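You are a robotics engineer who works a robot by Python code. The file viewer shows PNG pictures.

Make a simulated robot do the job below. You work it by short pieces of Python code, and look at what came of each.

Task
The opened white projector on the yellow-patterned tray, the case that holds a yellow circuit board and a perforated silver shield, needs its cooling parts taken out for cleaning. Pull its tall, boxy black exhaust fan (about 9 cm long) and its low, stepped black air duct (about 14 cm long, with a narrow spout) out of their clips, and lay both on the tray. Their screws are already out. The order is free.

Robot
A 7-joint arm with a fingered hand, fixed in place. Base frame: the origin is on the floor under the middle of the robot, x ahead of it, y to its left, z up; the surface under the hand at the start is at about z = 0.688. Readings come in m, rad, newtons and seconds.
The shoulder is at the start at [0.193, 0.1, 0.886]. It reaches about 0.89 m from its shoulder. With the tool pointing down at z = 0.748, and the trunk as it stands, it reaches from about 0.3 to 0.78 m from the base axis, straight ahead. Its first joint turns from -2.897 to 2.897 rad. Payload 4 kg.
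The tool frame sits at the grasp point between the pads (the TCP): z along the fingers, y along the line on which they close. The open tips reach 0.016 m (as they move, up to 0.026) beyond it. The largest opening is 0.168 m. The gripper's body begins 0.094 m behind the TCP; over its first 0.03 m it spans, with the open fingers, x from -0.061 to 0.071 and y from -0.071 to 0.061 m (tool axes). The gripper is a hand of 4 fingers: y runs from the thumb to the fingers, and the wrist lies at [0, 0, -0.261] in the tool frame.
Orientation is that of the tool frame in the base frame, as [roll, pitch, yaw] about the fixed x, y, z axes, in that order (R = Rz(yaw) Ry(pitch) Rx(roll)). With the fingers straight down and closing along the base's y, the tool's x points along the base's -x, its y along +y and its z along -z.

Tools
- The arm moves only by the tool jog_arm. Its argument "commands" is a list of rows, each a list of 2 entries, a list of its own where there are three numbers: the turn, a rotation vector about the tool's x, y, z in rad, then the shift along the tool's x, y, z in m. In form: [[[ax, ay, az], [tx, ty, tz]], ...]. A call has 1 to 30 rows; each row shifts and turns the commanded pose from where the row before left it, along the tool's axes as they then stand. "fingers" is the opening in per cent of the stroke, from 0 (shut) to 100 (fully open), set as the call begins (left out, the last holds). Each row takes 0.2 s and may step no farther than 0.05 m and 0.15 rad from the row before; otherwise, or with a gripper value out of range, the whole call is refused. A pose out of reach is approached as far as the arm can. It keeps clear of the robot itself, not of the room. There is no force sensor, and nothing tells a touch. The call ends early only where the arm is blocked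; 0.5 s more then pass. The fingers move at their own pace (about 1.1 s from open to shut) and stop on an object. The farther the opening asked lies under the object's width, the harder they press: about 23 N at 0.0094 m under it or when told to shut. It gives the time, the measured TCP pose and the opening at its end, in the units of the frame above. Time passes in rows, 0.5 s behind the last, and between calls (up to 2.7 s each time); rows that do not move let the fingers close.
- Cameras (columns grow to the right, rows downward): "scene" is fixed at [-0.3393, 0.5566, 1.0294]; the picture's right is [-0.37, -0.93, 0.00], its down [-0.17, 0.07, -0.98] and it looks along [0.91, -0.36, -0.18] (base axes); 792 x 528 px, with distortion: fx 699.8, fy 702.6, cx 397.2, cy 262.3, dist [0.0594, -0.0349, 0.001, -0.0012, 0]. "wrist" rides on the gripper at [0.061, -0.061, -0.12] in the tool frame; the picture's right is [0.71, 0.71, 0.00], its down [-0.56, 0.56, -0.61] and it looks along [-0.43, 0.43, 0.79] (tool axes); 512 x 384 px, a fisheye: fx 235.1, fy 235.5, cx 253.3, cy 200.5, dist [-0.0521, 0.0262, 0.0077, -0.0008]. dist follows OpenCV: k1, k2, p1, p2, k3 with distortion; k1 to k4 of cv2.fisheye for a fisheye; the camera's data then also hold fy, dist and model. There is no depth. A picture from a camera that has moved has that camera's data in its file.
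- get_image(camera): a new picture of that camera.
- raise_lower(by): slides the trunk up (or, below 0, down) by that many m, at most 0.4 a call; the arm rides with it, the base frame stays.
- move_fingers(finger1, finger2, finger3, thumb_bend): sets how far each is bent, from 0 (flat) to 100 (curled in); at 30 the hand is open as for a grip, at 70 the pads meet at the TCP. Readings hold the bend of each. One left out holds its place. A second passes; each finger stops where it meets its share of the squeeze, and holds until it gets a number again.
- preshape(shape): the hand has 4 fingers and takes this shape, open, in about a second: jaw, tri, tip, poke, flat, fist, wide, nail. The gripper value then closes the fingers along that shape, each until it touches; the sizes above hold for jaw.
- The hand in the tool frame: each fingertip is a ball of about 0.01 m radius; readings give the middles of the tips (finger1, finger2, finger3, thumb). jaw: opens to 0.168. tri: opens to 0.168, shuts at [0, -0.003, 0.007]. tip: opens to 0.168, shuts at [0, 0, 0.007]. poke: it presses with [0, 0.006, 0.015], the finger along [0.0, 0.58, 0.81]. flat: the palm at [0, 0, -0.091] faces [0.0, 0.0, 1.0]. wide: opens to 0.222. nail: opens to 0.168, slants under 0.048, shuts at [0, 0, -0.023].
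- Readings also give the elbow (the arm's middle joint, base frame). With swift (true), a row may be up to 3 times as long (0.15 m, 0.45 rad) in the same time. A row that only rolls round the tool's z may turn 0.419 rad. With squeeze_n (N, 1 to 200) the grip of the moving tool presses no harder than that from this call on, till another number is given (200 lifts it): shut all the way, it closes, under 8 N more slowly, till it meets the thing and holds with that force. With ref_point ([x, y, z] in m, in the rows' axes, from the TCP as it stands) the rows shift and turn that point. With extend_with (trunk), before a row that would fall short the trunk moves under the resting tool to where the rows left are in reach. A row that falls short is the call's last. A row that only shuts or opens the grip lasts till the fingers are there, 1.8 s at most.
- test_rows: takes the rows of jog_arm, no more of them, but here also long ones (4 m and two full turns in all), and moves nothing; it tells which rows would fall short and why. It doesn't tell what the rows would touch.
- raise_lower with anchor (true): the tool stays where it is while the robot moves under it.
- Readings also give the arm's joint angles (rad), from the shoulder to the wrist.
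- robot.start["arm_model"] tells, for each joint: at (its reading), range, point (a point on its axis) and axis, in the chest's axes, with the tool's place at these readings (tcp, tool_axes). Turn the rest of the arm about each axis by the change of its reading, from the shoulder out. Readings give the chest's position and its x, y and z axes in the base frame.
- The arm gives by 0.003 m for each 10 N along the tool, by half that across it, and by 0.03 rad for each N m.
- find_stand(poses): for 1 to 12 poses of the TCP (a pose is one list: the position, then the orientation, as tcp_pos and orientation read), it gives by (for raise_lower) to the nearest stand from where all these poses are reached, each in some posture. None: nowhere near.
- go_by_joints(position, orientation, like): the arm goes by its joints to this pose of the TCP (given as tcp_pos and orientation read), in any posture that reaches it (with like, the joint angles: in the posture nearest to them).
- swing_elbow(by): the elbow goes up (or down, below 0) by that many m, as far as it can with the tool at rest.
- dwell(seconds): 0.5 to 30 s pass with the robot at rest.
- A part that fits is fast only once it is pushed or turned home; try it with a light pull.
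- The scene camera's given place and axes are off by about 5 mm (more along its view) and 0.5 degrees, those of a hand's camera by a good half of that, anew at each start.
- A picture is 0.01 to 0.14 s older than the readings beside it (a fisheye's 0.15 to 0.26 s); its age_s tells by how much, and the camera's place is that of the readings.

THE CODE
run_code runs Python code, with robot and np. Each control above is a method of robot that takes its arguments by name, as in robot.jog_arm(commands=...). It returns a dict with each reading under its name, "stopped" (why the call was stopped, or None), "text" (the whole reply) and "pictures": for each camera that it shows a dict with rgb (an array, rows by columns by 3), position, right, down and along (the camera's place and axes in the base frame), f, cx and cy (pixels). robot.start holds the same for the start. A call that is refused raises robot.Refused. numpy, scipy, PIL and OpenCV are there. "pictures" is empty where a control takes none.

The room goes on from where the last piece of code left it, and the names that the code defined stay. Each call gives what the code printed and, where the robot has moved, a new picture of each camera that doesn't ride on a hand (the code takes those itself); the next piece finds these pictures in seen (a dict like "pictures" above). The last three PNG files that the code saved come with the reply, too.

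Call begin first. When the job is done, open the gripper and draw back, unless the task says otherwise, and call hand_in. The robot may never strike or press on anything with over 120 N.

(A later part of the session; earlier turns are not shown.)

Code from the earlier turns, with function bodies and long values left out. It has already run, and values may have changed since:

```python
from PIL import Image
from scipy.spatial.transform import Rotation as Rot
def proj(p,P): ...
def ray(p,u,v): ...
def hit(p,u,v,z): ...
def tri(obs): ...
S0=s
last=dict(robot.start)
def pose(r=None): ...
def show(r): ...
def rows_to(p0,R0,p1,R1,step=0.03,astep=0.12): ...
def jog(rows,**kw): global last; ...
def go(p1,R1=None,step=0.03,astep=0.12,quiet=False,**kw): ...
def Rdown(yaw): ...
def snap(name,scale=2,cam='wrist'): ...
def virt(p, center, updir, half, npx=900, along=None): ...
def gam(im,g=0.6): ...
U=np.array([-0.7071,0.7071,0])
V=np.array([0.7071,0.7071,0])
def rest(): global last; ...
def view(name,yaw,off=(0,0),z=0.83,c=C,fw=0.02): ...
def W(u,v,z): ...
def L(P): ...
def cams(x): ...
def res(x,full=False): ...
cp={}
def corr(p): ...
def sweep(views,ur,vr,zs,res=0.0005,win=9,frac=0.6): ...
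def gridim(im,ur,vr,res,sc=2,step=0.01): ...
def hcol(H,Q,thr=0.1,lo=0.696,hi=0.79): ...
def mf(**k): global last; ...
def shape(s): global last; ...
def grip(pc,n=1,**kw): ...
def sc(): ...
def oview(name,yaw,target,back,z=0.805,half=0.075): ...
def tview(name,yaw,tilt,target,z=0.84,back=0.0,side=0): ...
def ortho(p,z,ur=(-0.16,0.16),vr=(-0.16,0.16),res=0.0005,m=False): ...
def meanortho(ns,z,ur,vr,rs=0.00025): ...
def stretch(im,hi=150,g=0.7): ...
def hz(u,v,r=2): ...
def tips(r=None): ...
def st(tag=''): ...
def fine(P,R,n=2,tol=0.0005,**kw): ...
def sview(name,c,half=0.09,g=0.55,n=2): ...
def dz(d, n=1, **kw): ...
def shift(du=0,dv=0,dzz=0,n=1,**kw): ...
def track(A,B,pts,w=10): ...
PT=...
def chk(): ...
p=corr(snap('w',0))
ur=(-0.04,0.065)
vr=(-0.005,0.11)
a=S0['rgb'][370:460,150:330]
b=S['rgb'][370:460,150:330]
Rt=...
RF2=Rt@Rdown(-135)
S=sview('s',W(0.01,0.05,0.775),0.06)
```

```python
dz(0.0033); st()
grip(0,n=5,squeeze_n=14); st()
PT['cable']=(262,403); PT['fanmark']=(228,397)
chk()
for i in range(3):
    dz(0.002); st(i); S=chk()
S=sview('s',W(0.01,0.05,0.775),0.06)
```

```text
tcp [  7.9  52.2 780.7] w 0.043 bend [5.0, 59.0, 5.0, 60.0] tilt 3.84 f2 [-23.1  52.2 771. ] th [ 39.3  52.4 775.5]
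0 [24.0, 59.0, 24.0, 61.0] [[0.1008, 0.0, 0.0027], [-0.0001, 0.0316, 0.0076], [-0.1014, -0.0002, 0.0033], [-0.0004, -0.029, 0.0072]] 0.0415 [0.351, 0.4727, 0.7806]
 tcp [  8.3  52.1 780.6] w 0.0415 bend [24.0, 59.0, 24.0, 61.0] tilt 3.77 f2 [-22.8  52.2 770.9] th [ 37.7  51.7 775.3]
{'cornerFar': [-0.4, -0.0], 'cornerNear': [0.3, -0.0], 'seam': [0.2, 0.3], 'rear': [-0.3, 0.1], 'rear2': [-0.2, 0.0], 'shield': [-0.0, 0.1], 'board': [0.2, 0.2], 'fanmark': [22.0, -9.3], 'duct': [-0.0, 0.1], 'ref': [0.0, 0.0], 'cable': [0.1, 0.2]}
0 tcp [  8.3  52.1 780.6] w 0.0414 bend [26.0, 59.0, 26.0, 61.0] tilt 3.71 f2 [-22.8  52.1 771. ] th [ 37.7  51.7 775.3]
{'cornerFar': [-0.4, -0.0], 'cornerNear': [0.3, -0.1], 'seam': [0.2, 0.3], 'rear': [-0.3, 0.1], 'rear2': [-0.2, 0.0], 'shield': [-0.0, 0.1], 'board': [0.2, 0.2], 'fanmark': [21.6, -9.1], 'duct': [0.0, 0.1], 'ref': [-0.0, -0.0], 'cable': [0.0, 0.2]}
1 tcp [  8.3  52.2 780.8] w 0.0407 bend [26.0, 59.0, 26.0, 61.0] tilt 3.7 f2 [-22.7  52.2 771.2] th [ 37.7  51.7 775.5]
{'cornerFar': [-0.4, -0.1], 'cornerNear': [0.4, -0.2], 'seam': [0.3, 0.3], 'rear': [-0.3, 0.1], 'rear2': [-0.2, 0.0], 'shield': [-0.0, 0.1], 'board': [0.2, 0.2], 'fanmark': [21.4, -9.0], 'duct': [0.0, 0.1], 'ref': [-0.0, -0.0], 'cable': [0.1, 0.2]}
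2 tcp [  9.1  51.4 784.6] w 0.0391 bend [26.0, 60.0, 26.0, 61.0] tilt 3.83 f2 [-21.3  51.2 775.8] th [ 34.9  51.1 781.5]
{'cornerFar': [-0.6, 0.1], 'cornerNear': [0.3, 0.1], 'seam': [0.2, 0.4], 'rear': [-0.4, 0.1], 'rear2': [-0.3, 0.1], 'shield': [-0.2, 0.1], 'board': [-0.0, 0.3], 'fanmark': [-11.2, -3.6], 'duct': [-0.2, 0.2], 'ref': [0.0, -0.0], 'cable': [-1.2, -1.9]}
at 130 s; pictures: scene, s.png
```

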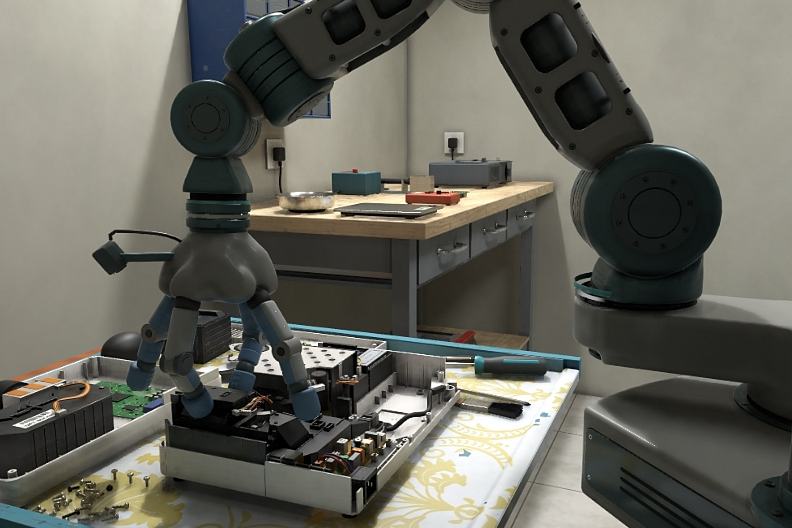

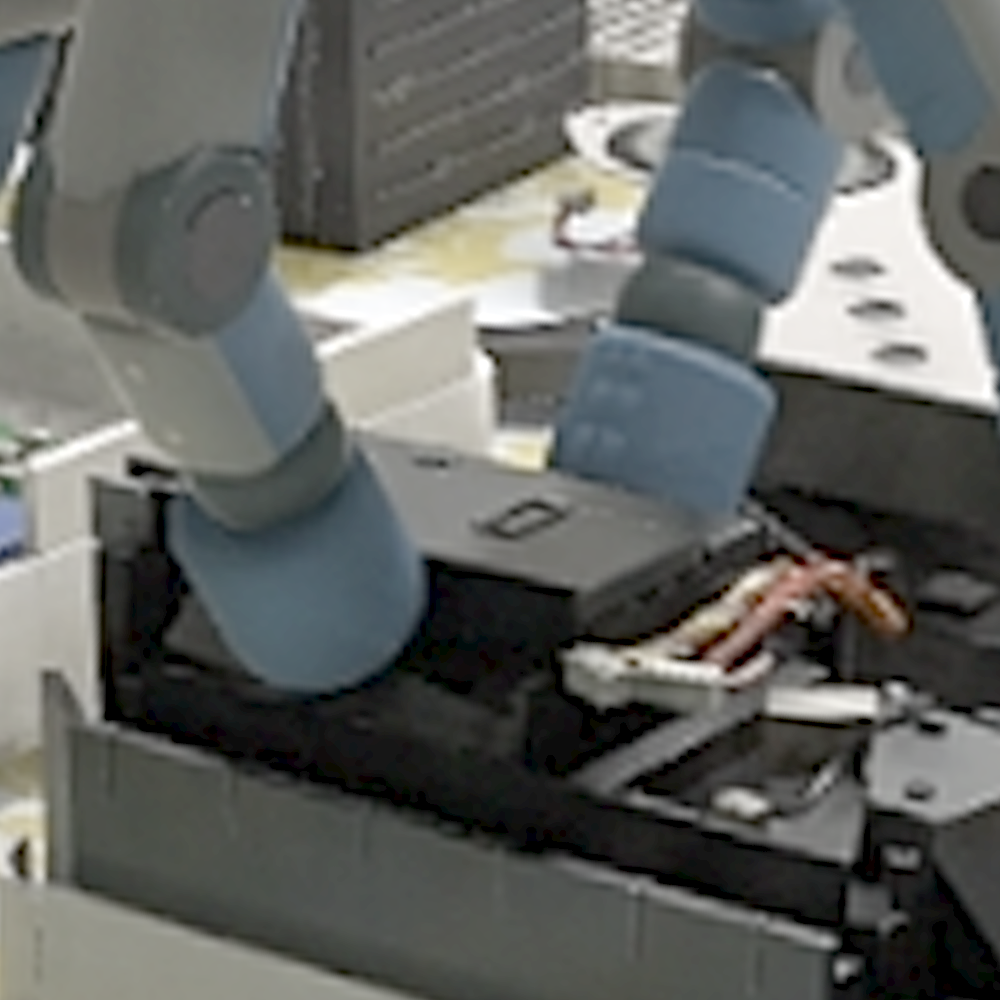

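```python
rest(); st(); S=chk()
p=corr(snap('w',0))
Image.fromarray(gam(virt(p,W(0.01,0.05,0.778),[0,0,1],0.06,1000),0.55)).save('w.png')
S=sview('s',W(0.01,0.05,0.775),0.06)
```

```text
tcp [  9.1  50.8 784.7] w 0.0392 bend [27.0, 60.0, 27.0, 61.0] tilt 3.88 f2 [-21.2  50.7 775.8] th [ 34.9  50.5 781.6]
{'cornerFar': [-0.6, 0.0], 'cornerNear': [0.3, 0.0], 'seam': [0.2, 0.4], 'rear': [-0.4, 0.1], 'rear2': [-0.3, 0.1], 'shield': [-0.2, 0.1], 'board': [-0.0, 0.2], 'fanmark': [-19.2, -6.7], 'duct': [-0.2, 0.2], 'ref': [-0.0, 0.0], 'cable': [-0.8, -3.5]}
at 130 s; pictures: scene, w.png, s.png
```

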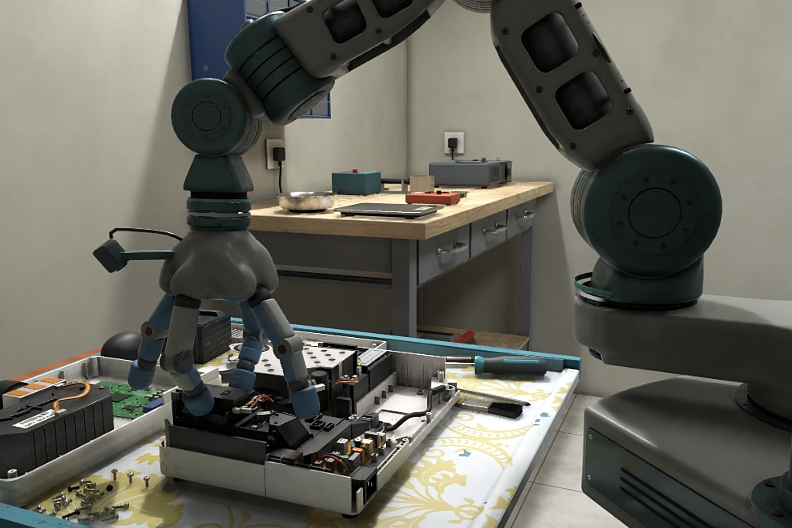

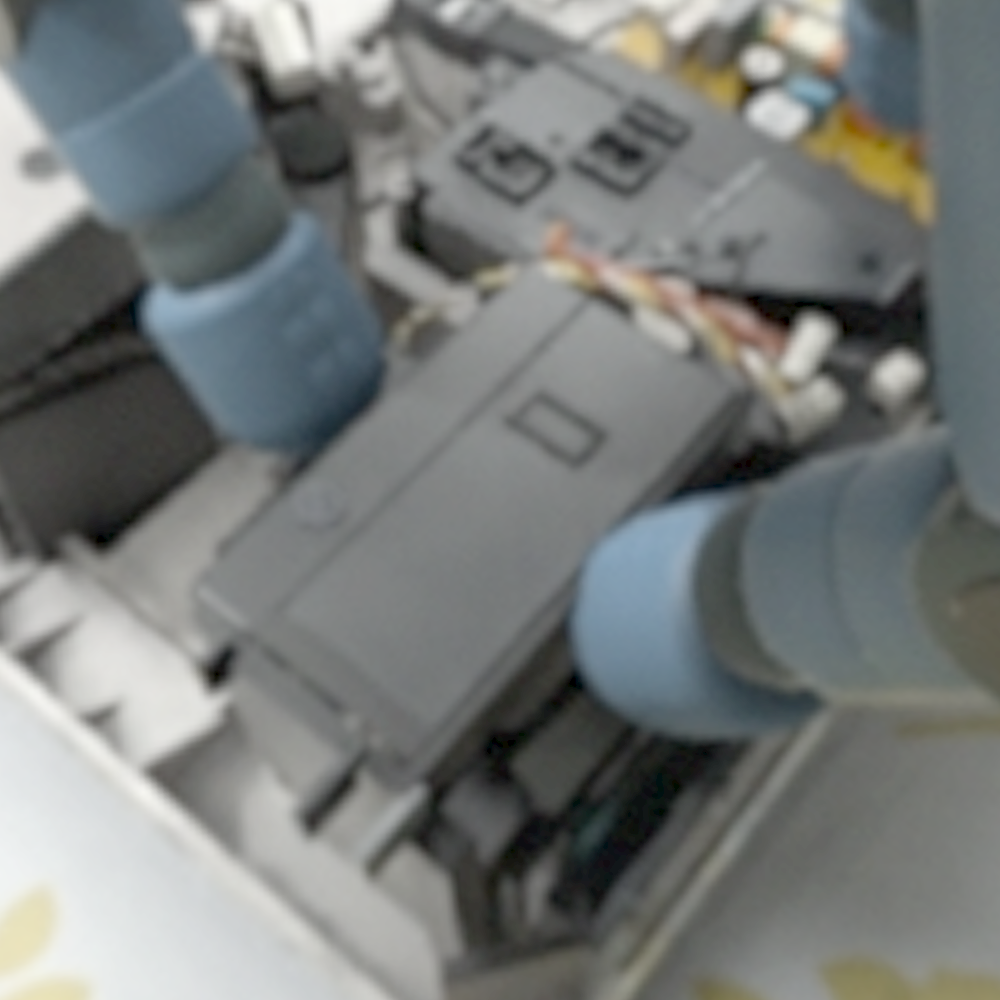

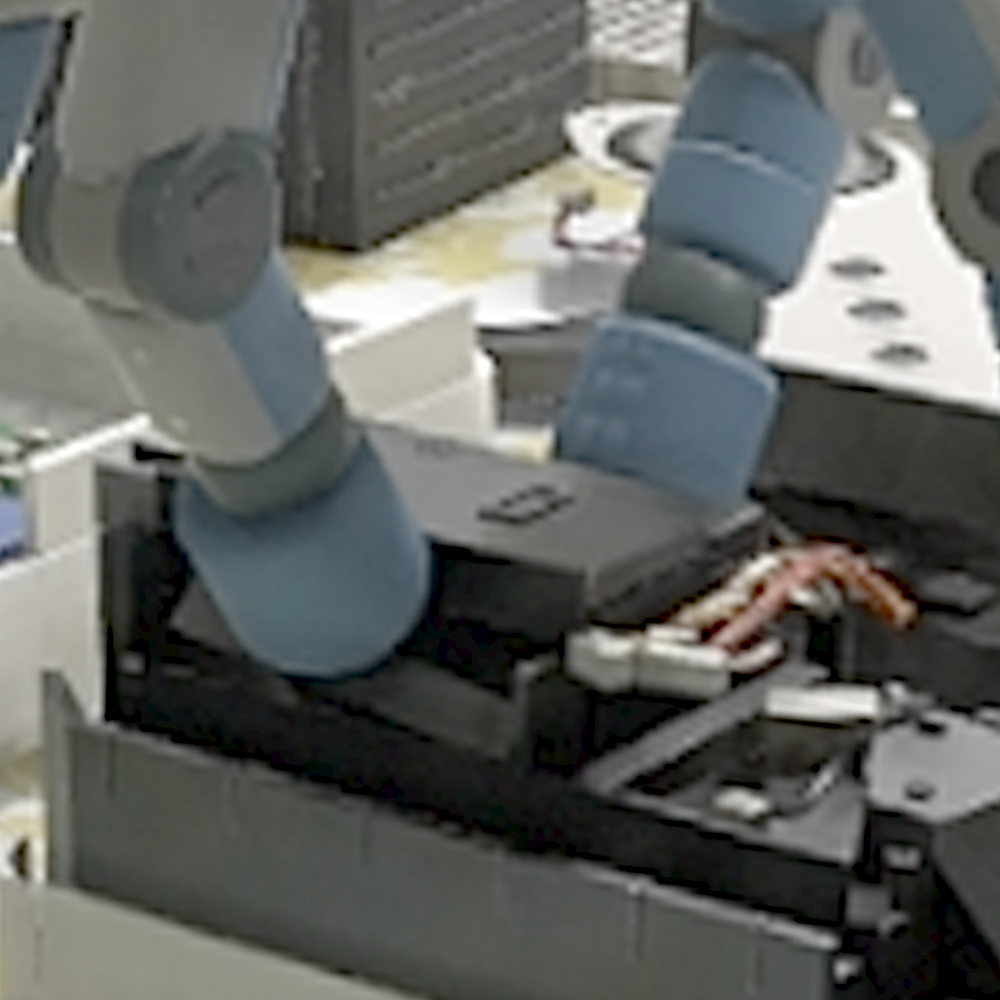

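```python
for d,n in ((0.005,3),(0.008,4),(0.01,5)):
    dz(d,n); rest(); st(); S=chk()
    if last['width']<0.035: break
p=corr(snap('w',0))
Image.fromarray(gam(virt(p,pose()[0]-[0,0,0.007],[0,0,1],0.06,1000),0.55)).save('w.png')
S=sview('s',W(0.01,0.05,0.785),0.07)
```

```text
tcp [ 10.   50.3 789.9] w 0.0392 bend [27.0, 60.0, 27.0, 61.0] tilt 3.88 f2 [-20.3  50.2 781. ] th [ 35.8  50.  786.8]
{'cornerFar': [-0.6, 0.0], 'cornerNear': [0.3, 0.0], 'seam': [0.2, 0.4], 'rear': [-0.4, 0.1], 'rear2': [-0.3, 0.0], 'shield': [-0.2, 0.1], 'board': [-0.0, 0.2], 'fanmark': [-23.6, -14.0], 'duct': [-0.2, 0.2], 'ref': [-0.0, 0.0], 'cable': [-10.2, 1.2]}
 tcp [  9.1  51.6 798.7] w 0.0375 bend [27.0, 62.0, 27.0, 62.0] tilt 3.88 f2 [-17.2  52.1 791. ] th [ 32.   51.6 795.1]
{'cornerFar': [-0.6, 0.0], 'cornerNear': [0.3, -0.0], 'seam': [0.3, 0.4], 'rear': [-0.4, 0.1], 'rear2': [-0.3, 0.0], 'shield': [-0.2, 0.1], 'board': [-0.0, 0.2], 'fanmark': [-17.9, -17.7], 'duct': [-0.2, 0.2], 'ref': [-0.0, 0.0], 'cable': [-10.0, -3.7]}
 tcp [  8.7  51.3 808.6] w 0.0375 bend [27.0, 62.0, 27.0, 62.0] tilt 3.88 f2 [-17.5  51.7 800.9] th [ 31.7  51.3 805. ]
{'cornerFar': [-0.6, 0.1], 'cornerNear': [0.3, 0.0], 'seam': [0.3, 0.4], 'rear': [-0.4, 0.1], 'rear2': [-0.3, 0.1], 'shield': [-0.2, 0.1], 'board': [-0.0, 0.2], 'fanmark': [-17.0, -25.3], 'duct': [-0.2, 0.2], 'ref': [-0.0, 0.0], 'cable': [-13.1, 1.0]}
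at 135 s; pictures: scene, w.png, s.png
```

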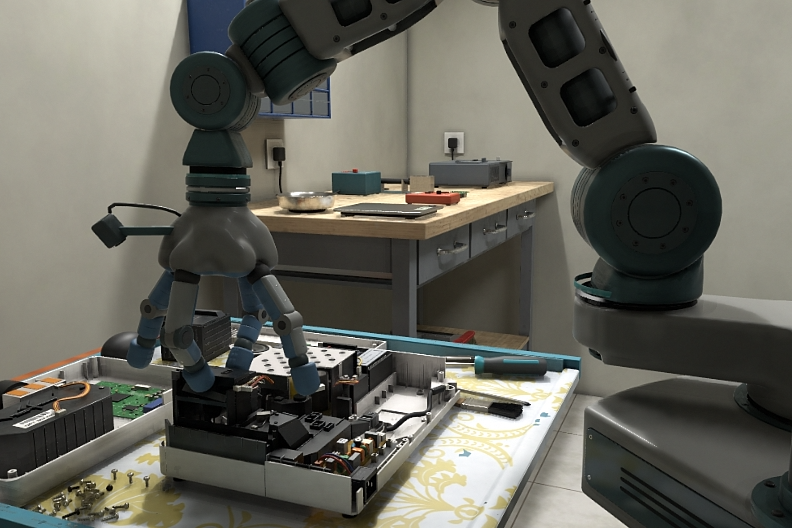

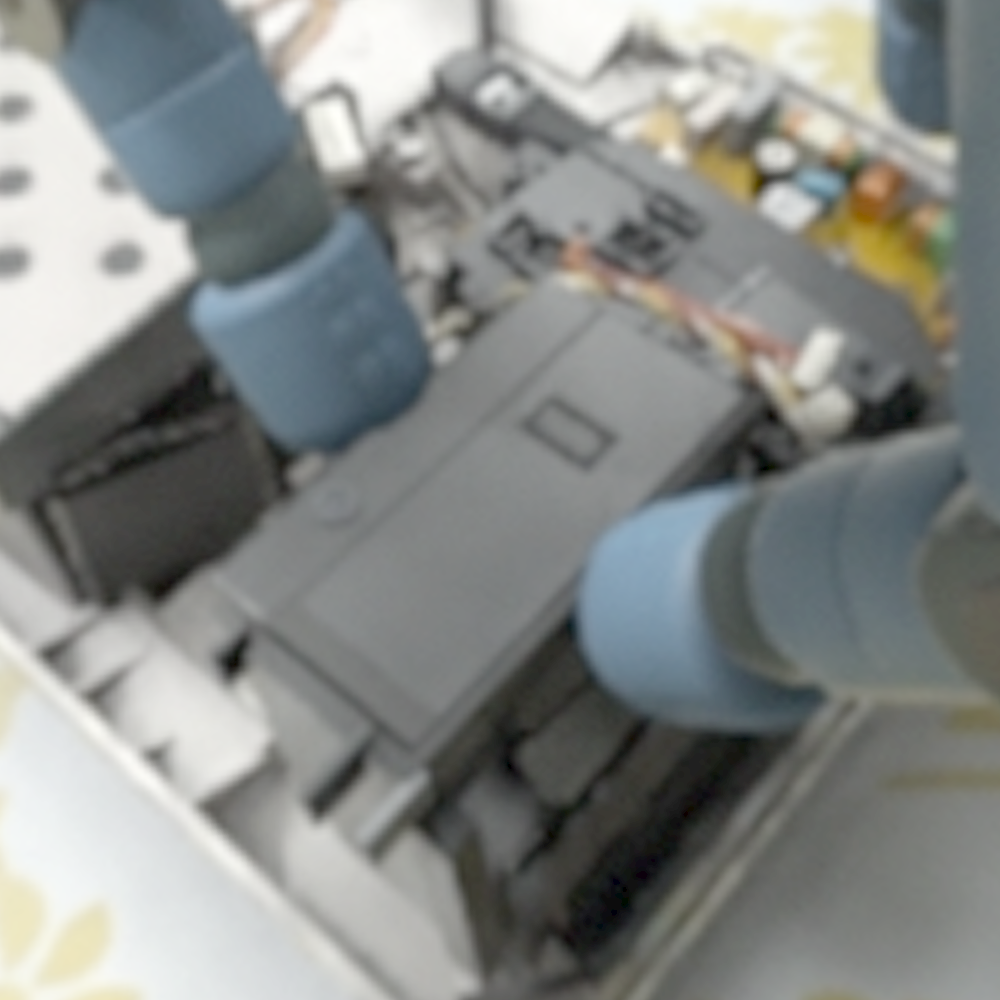

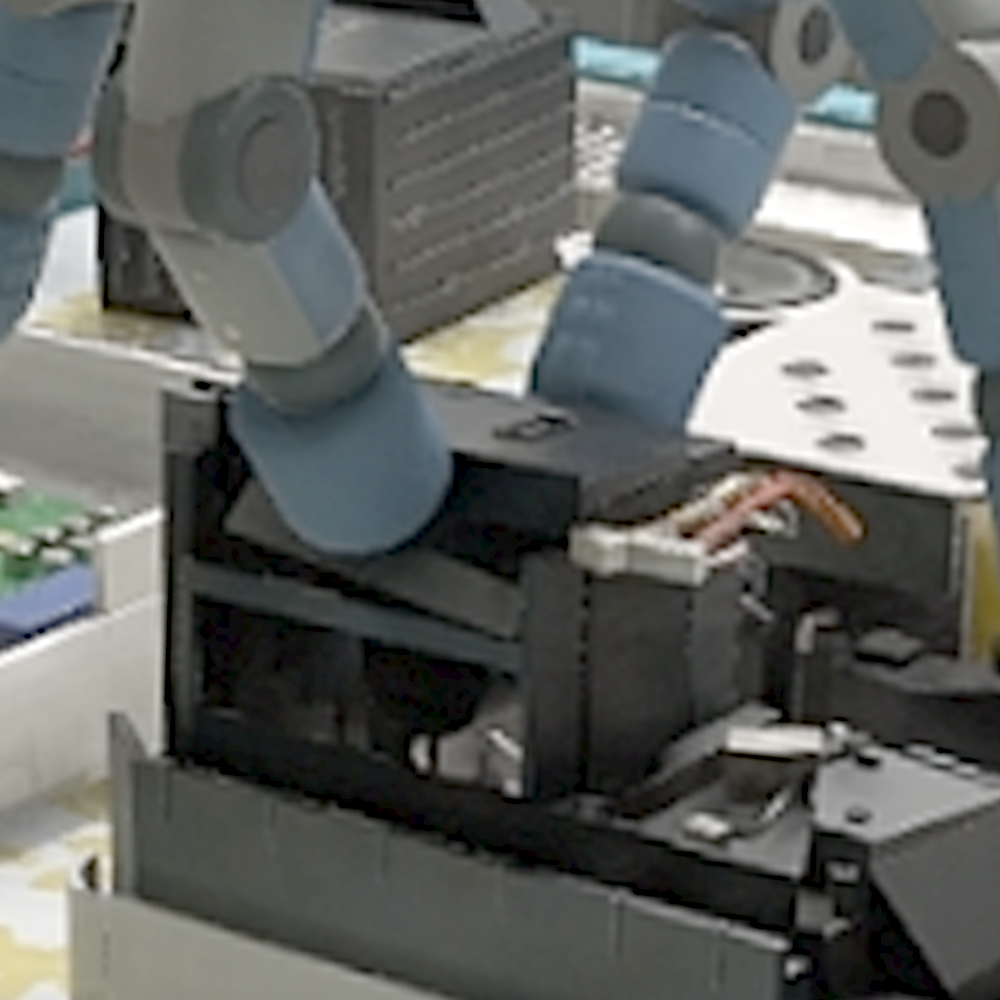

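```python
pa=snap('wa',0)
last=robot.dwell(seconds=3); st()
pb=snap('wb',0)
c=pose()[0]
FP={k:tuple(proj(corr(pa),P)) for k,P in dict(mark=W(0.011,0.040,0.805),dimple=W(-0.004,0.066,0.804),conn=W(0.027,0.008,0.80),end=W(0.02,0.086,0.80)).items()}
print(FP); print(track(pa['rgb'],pb['rgb'],FP,7))
```

```text
tcp [  8.8  51.2 808.5] w 0.0373 bend [27.0, 62.0, 27.0, 62.0] tilt 3.83 f2 [-17.5  51.6 800.8] th [ 31.8  51.2 804.9]
{'mark': (np.float64(239.5555254258767), np.float64(197.43701755917058)), 'dimple': (np.float64(284.8698556567858), np.float64(187.58028309585563)), 'conn': (np.float64(193.79562494680505), np.float64(205.48882232329382)), 'end': (np.float64(283.04688077798744), np.float64(139.09660668952782))}
{'mark': [0.8999999761581421, 0.4000000059604645], 'dimple': [0.699999988079071, 0.5], 'conn': [0.20000000298023224, 0.10000000149011612], 'end': [-1.100000023841858, 1.7999999523162842]}
at 138 s; pictures: scene
```

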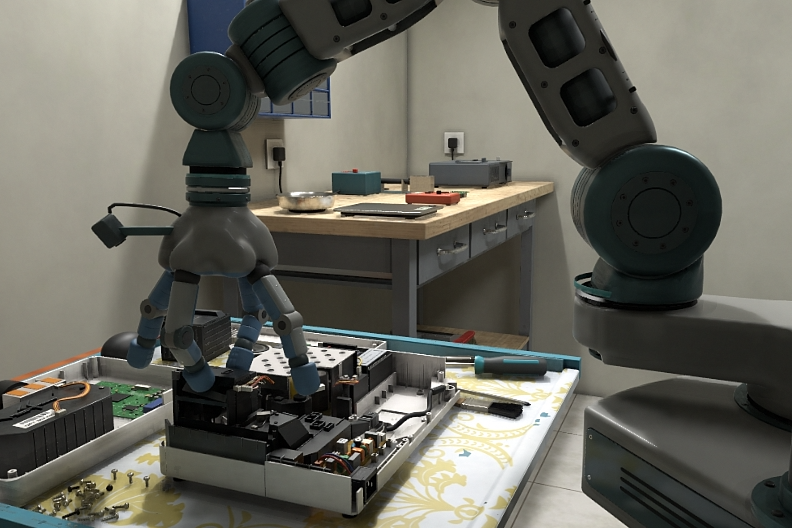

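```python
seq=[pb]
for i in range(3):
    last=robot.dwell(seconds=1); st(); seq.append(snap('wb',0))
    print({k:np.round(v,2).tolist() for k,v in track(pa['rgb'],seq[-1]['rgb'],FP,7).items()})
ims=[gam(q['rgb'][110:290,160:340],0.55) for q in (pa,pb,seq[-1])]
Image.fromarray(np.hstack(ims)).resize((1620,540),Image.BICUBIC).save('w.png')
S=sview('s',W(0.01,0.05,0.785),0.07)
```

```text
tcp [  8.5  51.2 808.4] w 0.0379 bend [27.0, 61.0, 27.0, 62.0] tilt 3.83 f2 [-18.8  51.7 800.8] th [ 30.8  51.5 805.6]
{'mark': [1.3, 1.0], 'dimple': [0.6, 0.9], 'conn': [0.7, 0.7], 'end': [0.3, 1.9]}
 tcp [  8.5  51.2 808.4] w 0.0379 bend [27.0, 61.0, 27.0, 62.0] tilt 3.77 f2 [-18.8  51.7 800.8] th [ 30.8  51.5 805.6]
{'mark': [1.2, 1.0], 'dimple': [0.7, 0.8], 'conn': [0.7, 0.7], 'end': [0.3, 1.9]}
 tcp [  8.5  51.2 808.4] w 0.0379 bend [27.0, 61.0, 27.0, 62.0] tilt 3.77 f2 [-18.8  51.7 800.8] th [ 30.8  51.5 805.6]
{'mark': [1.0, 1.0], 'dimple': [0.5, 0.5], 'conn': [0.7, 0.8], 'end': [0.9, 1.4]}
at 141 s; pictures: scene, w.png, s.png
```

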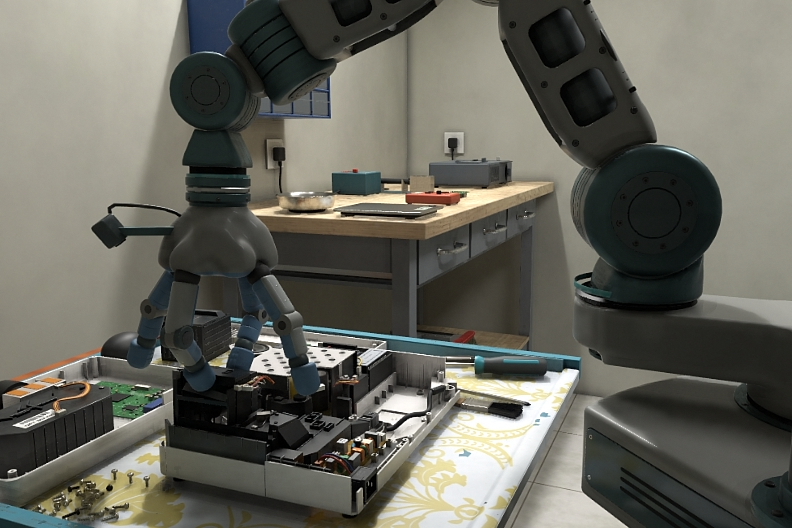

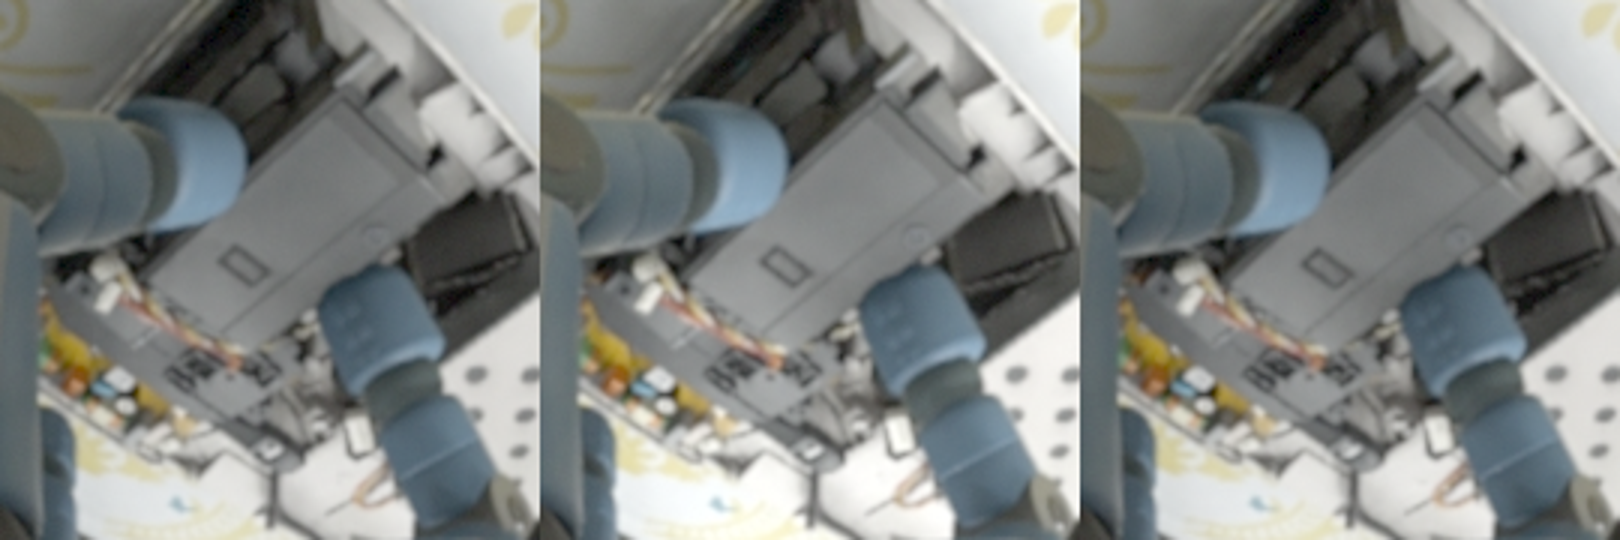

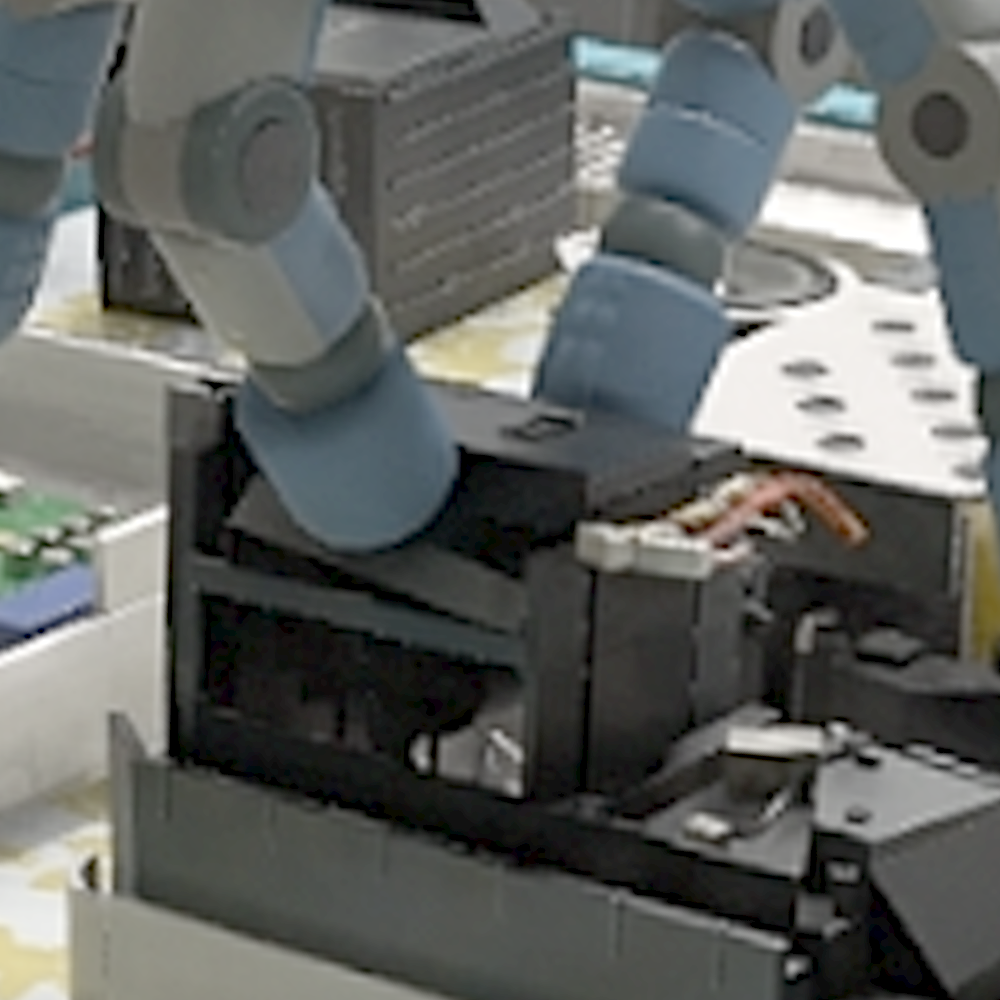

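```python
for d,n in ((0.02,7),(0.028,8)):
    dz(d,n); st()
rest(); S=chk(); q=snap('wb',0)
print({k:np.round(v,2).tolist() for k,v in track(pa['rgb'],q['rgb'],FP,7).items()})
S=sview('s',W(0.01,0.05,0.805),0.08)
```

```text
tcp [  7.7  50.3 828.1] w 0.0379 bend [27.0, 61.0, 27.0, 62.0] tilt 3.83 f2 [-19.5  50.8 820.5] th [ 30.   50.6 825.3]
 tcp [  8.3  50.3 855.8] w 0.0367 bend [27.0, 62.0, 27.0, 62.0] tilt 3.82 f2 [-18.   50.6 848.3] th [ 30.6  50.6 853. ]
{'cornerFar': [-0.5, 0.1], 'cornerNear': [0.3, 0.0], 'seam': [0.2, 0.4], 'rear': [-0.4, 0.1], 'rear2': [-0.3, 0.1], 'shield': [-0.2, 0.1], 'board': [-0.0, 0.3], 'fanmark': [35.9, 10.9], 'duct': [-0.2, 0.2], 'ref': [-0.0, 0.0], 'cable': [-13.5, 0.2]}
{'mark': [0.8, 0.5], 'dimple': [17.2, -18.5], 'conn': [-0.0, 0.7], 'end': [-0.3, 1.3]}
at 146 s; pictures: scene, s.png
```

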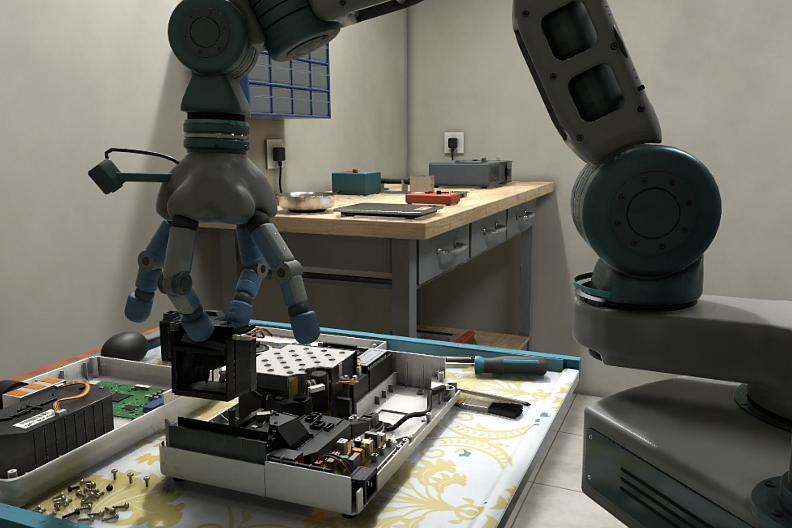

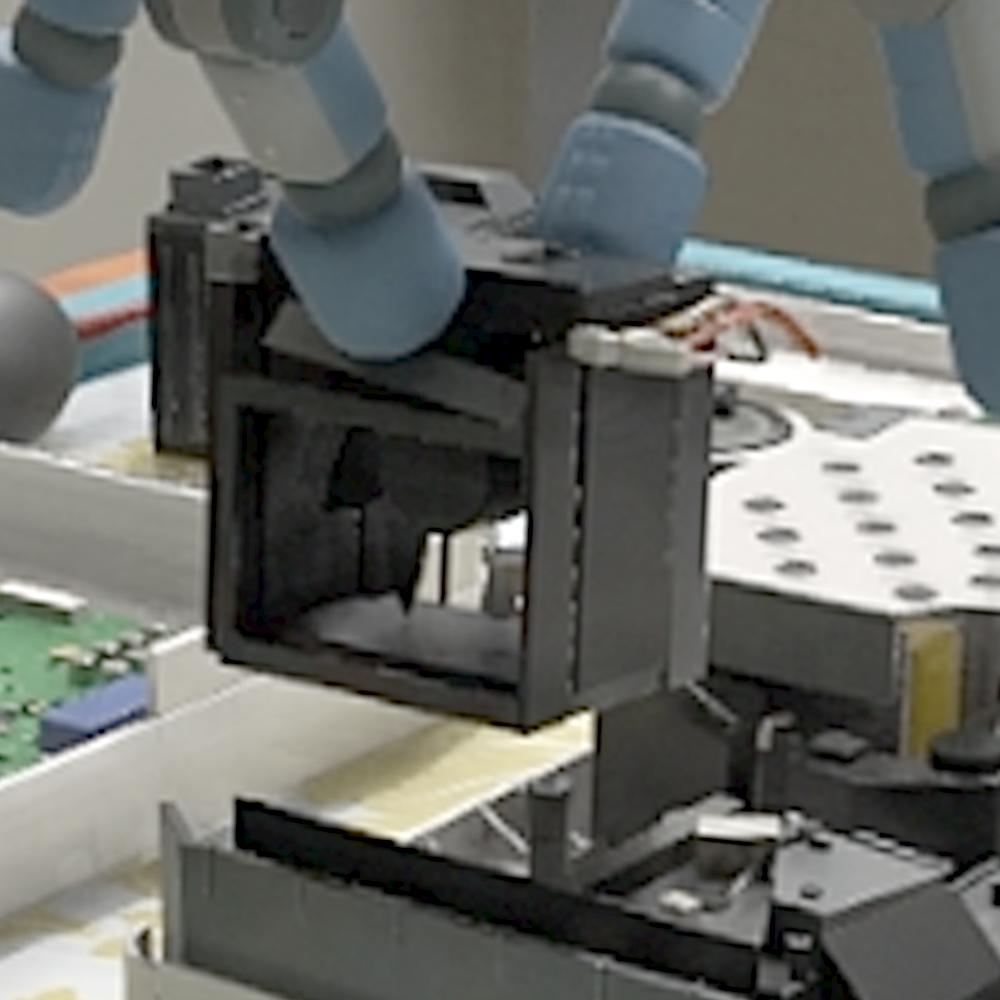

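```python
def rowsto(P,R,step=0.01):
    p0,R0=pose(); return rows_to(p0,R0,P,R,step,0.1)
def smooth(dP,n,**kw):
    # eased straight shift of the commanded pose
    p,R=pose(); t=np.linspace(0,1,n+1); s=(1-np.cos(np.pi*t))/2
    return jog([[[0,0,0],(R.T@np.array(dP)*ds).tolist()] for ds in np.diff(s)],**kw)
p0,R0=pose()
print(robot.test_rows(commands=rows_to(p0,R0,W(0.105,-0.12,0.775),R0,0.03))['text'])
smooth(U*0.097+V*-0.07,16); st()
smooth(V*-0.10+np.array([0,0,-0.065]),16); rest(); st()
q=snap('w'); print({k:np.round(v,2).tolist() for k,v in track(pa['rgb'],q['rgb'],FP,7).items()})
S=sview('s',W(0.105,-0.12,0.745),0.08)
```

```text
every row is in reach
fingertips at the last pose, as now bent (base frame): [[0.229, 0.488, 0.771], [0.18, 0.401, 0.768], [0.092, 0.351, 0.77], [0.145, 0.435, 0.773]]
 tcp [105.6 -19.9 856. ] w 0.0367 bend [27.0, 62.0, 27.0, 62.0] tilt 3.82 f2 [ 79.4 -19.5 848.5] th [128.  -19.6 853.2]
 tcp [ 106.2 -119.8  791.5] w 0.0367 bend [27.0, 62.0, 27.0, 62.0] tilt 3.82 f2 [  79.9 -119.4  784. ] th [ 128.5 -119.5  788.7]
{'mark': [-9.9, 11.8], 'dimple': [43.8, 103.2], 'conn': [-13.1, -12.3], 'end': [0.6, 0.8]}
at 153 s; pictures: scene, w.png, s.png
```

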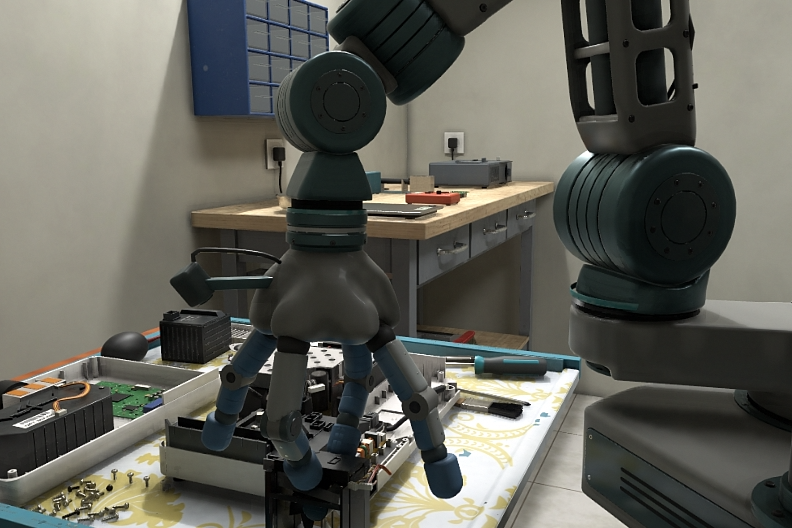

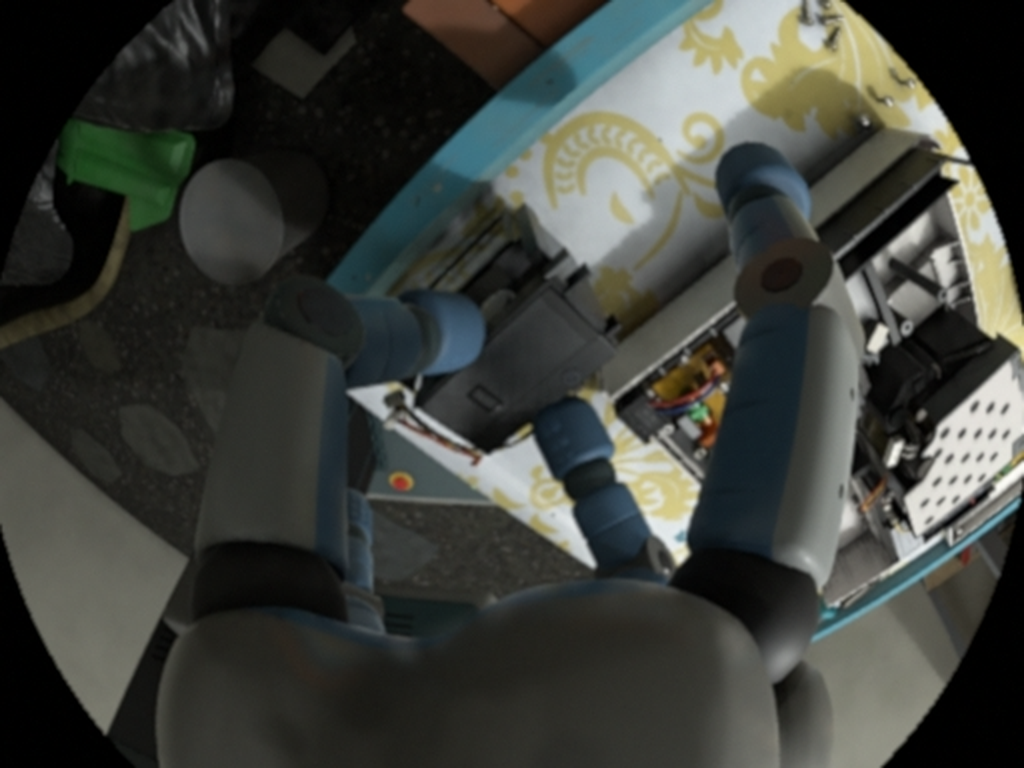

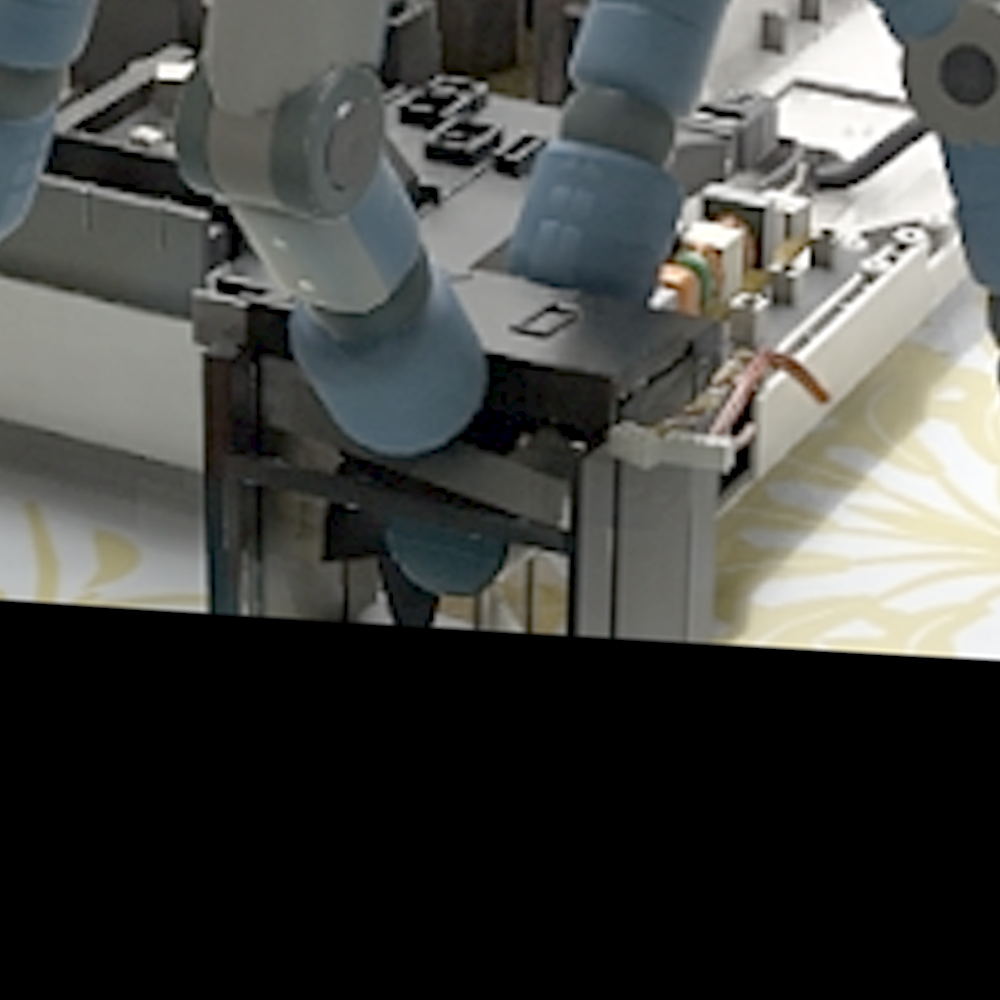

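```python
shift(du=-0.002,dzz=-0.012,n=6); st()
zc=pose()[0][2]
for i in range(8):
    dz(-0.0015); zc-=0.0015; st(round(zc*1000,1))
    if pose()[0][2]-zc>0.0016: break
rest(); q=corr(snap('w',0))
Image.fromarray(gam(virt(q,W(0.105,-0.12,0.74),[0,0,1],0.08,1000),0.55)).save('w.png')
```

```text
tcp [ 103.4 -119.7  779.5] w 0.0367 bend [27.0, 62.0, 27.0, 62.0] tilt 3.82 f2 [  77.2 -119.3  772. ] th [ 125.8 -119.4  776.7]
778.0 tcp [ 103.4 -119.6  776.8] w 0.0367 bend [27.0, 62.0, 27.0, 62.0] tilt 3.82 f2 [  77.1 -119.2  769.3] th [ 125.7 -119.3  774. ]
776.5 tcp [ 102.7 -118.9  776.1] w 0.0367 bend [27.0, 62.0, 27.0, 62.0] tilt 3.82 f2 [  76.4 -118.5  768.6] th [ 125.  -118.6  773.3]
775.0 tcp [ 102.5 -119.4  774.6] w 0.0367 bend [27.0, 62.0, 27.0, 62.0] tilt 3.82 f2 [  76.3 -118.9  767.1] th [ 124.9 -119.   771.8]
773.5 tcp [ 103.4 -118.2  774.3] w 0.0367 bend [27.0, 62.0, 27.0, 62.0] tilt 3.82 f2 [  77.1 -117.8  766.8] th [ 125.7 -117.9  771.5]
772.0 tcp [ 103.4 -118.5  774. ] w 0.0367 bend [27.0, 62.0, 27.0, 62.0] tilt 4.06 f2 [  77.1 -118.1  766.4] th [ 126.3 -118.3  771.5]
at 158 s; pictures: scene, w.png
```

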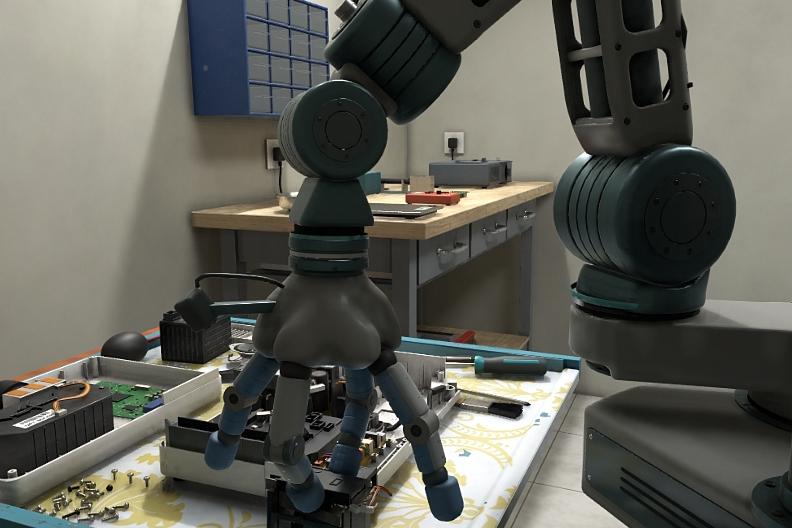

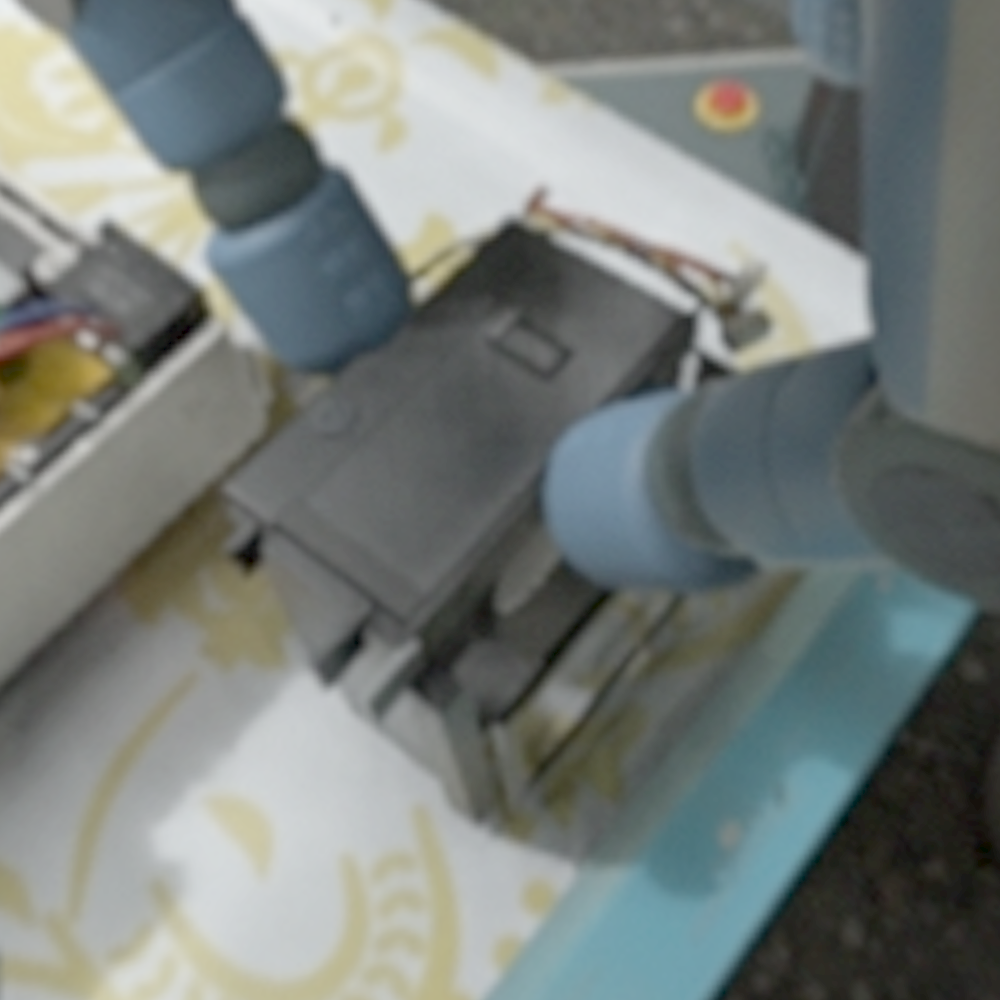

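```python
dz(0.0015); st()
grip(27,n=5); st()
grip(33,n=4); st()
q=corr(snap('w',0))
Image.fromarray(gam(virt(q,W(0.105,-0.12,0.74),[0,0,1],0.08,1000),0.55)).save('w0.png')
smooth([0,0,0.07],8); rest(); st()
q=corr(snap('w',0))
Image.fromarray(gam(virt(q,W(0.105,-0.12,0.74),[0,0,1],0.08,1000),0.55)).save('w.png')
```

```text
tcp [ 103.5 -119.5  773.9] w 0.0366 bend [27.0, 62.0, 27.0, 62.0] tilt 3.83 f2 [  77.3 -119.1  766.4] th [ 126.4 -119.3  771.3]
27 [26.0, 60.0, 26.0, 60.0] [[0.0989, 0.0005, 0.0042], [-0.0003, 0.0322, 0.0072], [-0.0987, 0.0006, 0.004], [0.0003, -0.0281, 0.0052]] 0.0439 [0.1623, 0.419, 0.7743]
 tcp [ 103.7 -119.3  774.3] w 0.0439 bend [26.0, 60.0, 26.0, 60.0] tilt 3.94 f2 [  72.1 -119.6  764.9] th [ 132.1 -119.   771. ]
33 [5.0, 57.0, 5.0, 57.0] [[0.1237, -0.0003, -0.0127], [0.0004, 0.0369, 0.0071], [-0.1233, -0.0002, -0.0136], [-0.0002, -0.0373, 0.0059]] 0.0554 [0.1623, 0.419, 0.7743]
 tcp [ 103.7 -119.3  774.3] w 0.0554 bend [5.0, 57.0, 5.0, 57.0] tilt 3.94 f2 [  67.4 -118.9  764.7] th [ 141.3 -119.5  771. ]
 tcp [ 103.1 -119.5  843.2] w 0.0554 bend [4.0, 57.0, 4.0, 57.0] tilt 3.94 f2 [  66.8 -119.1  833.6] th [ 140.7 -119.7  839.9]
at 164 s; pictures: scene, w0.png, w.png
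```

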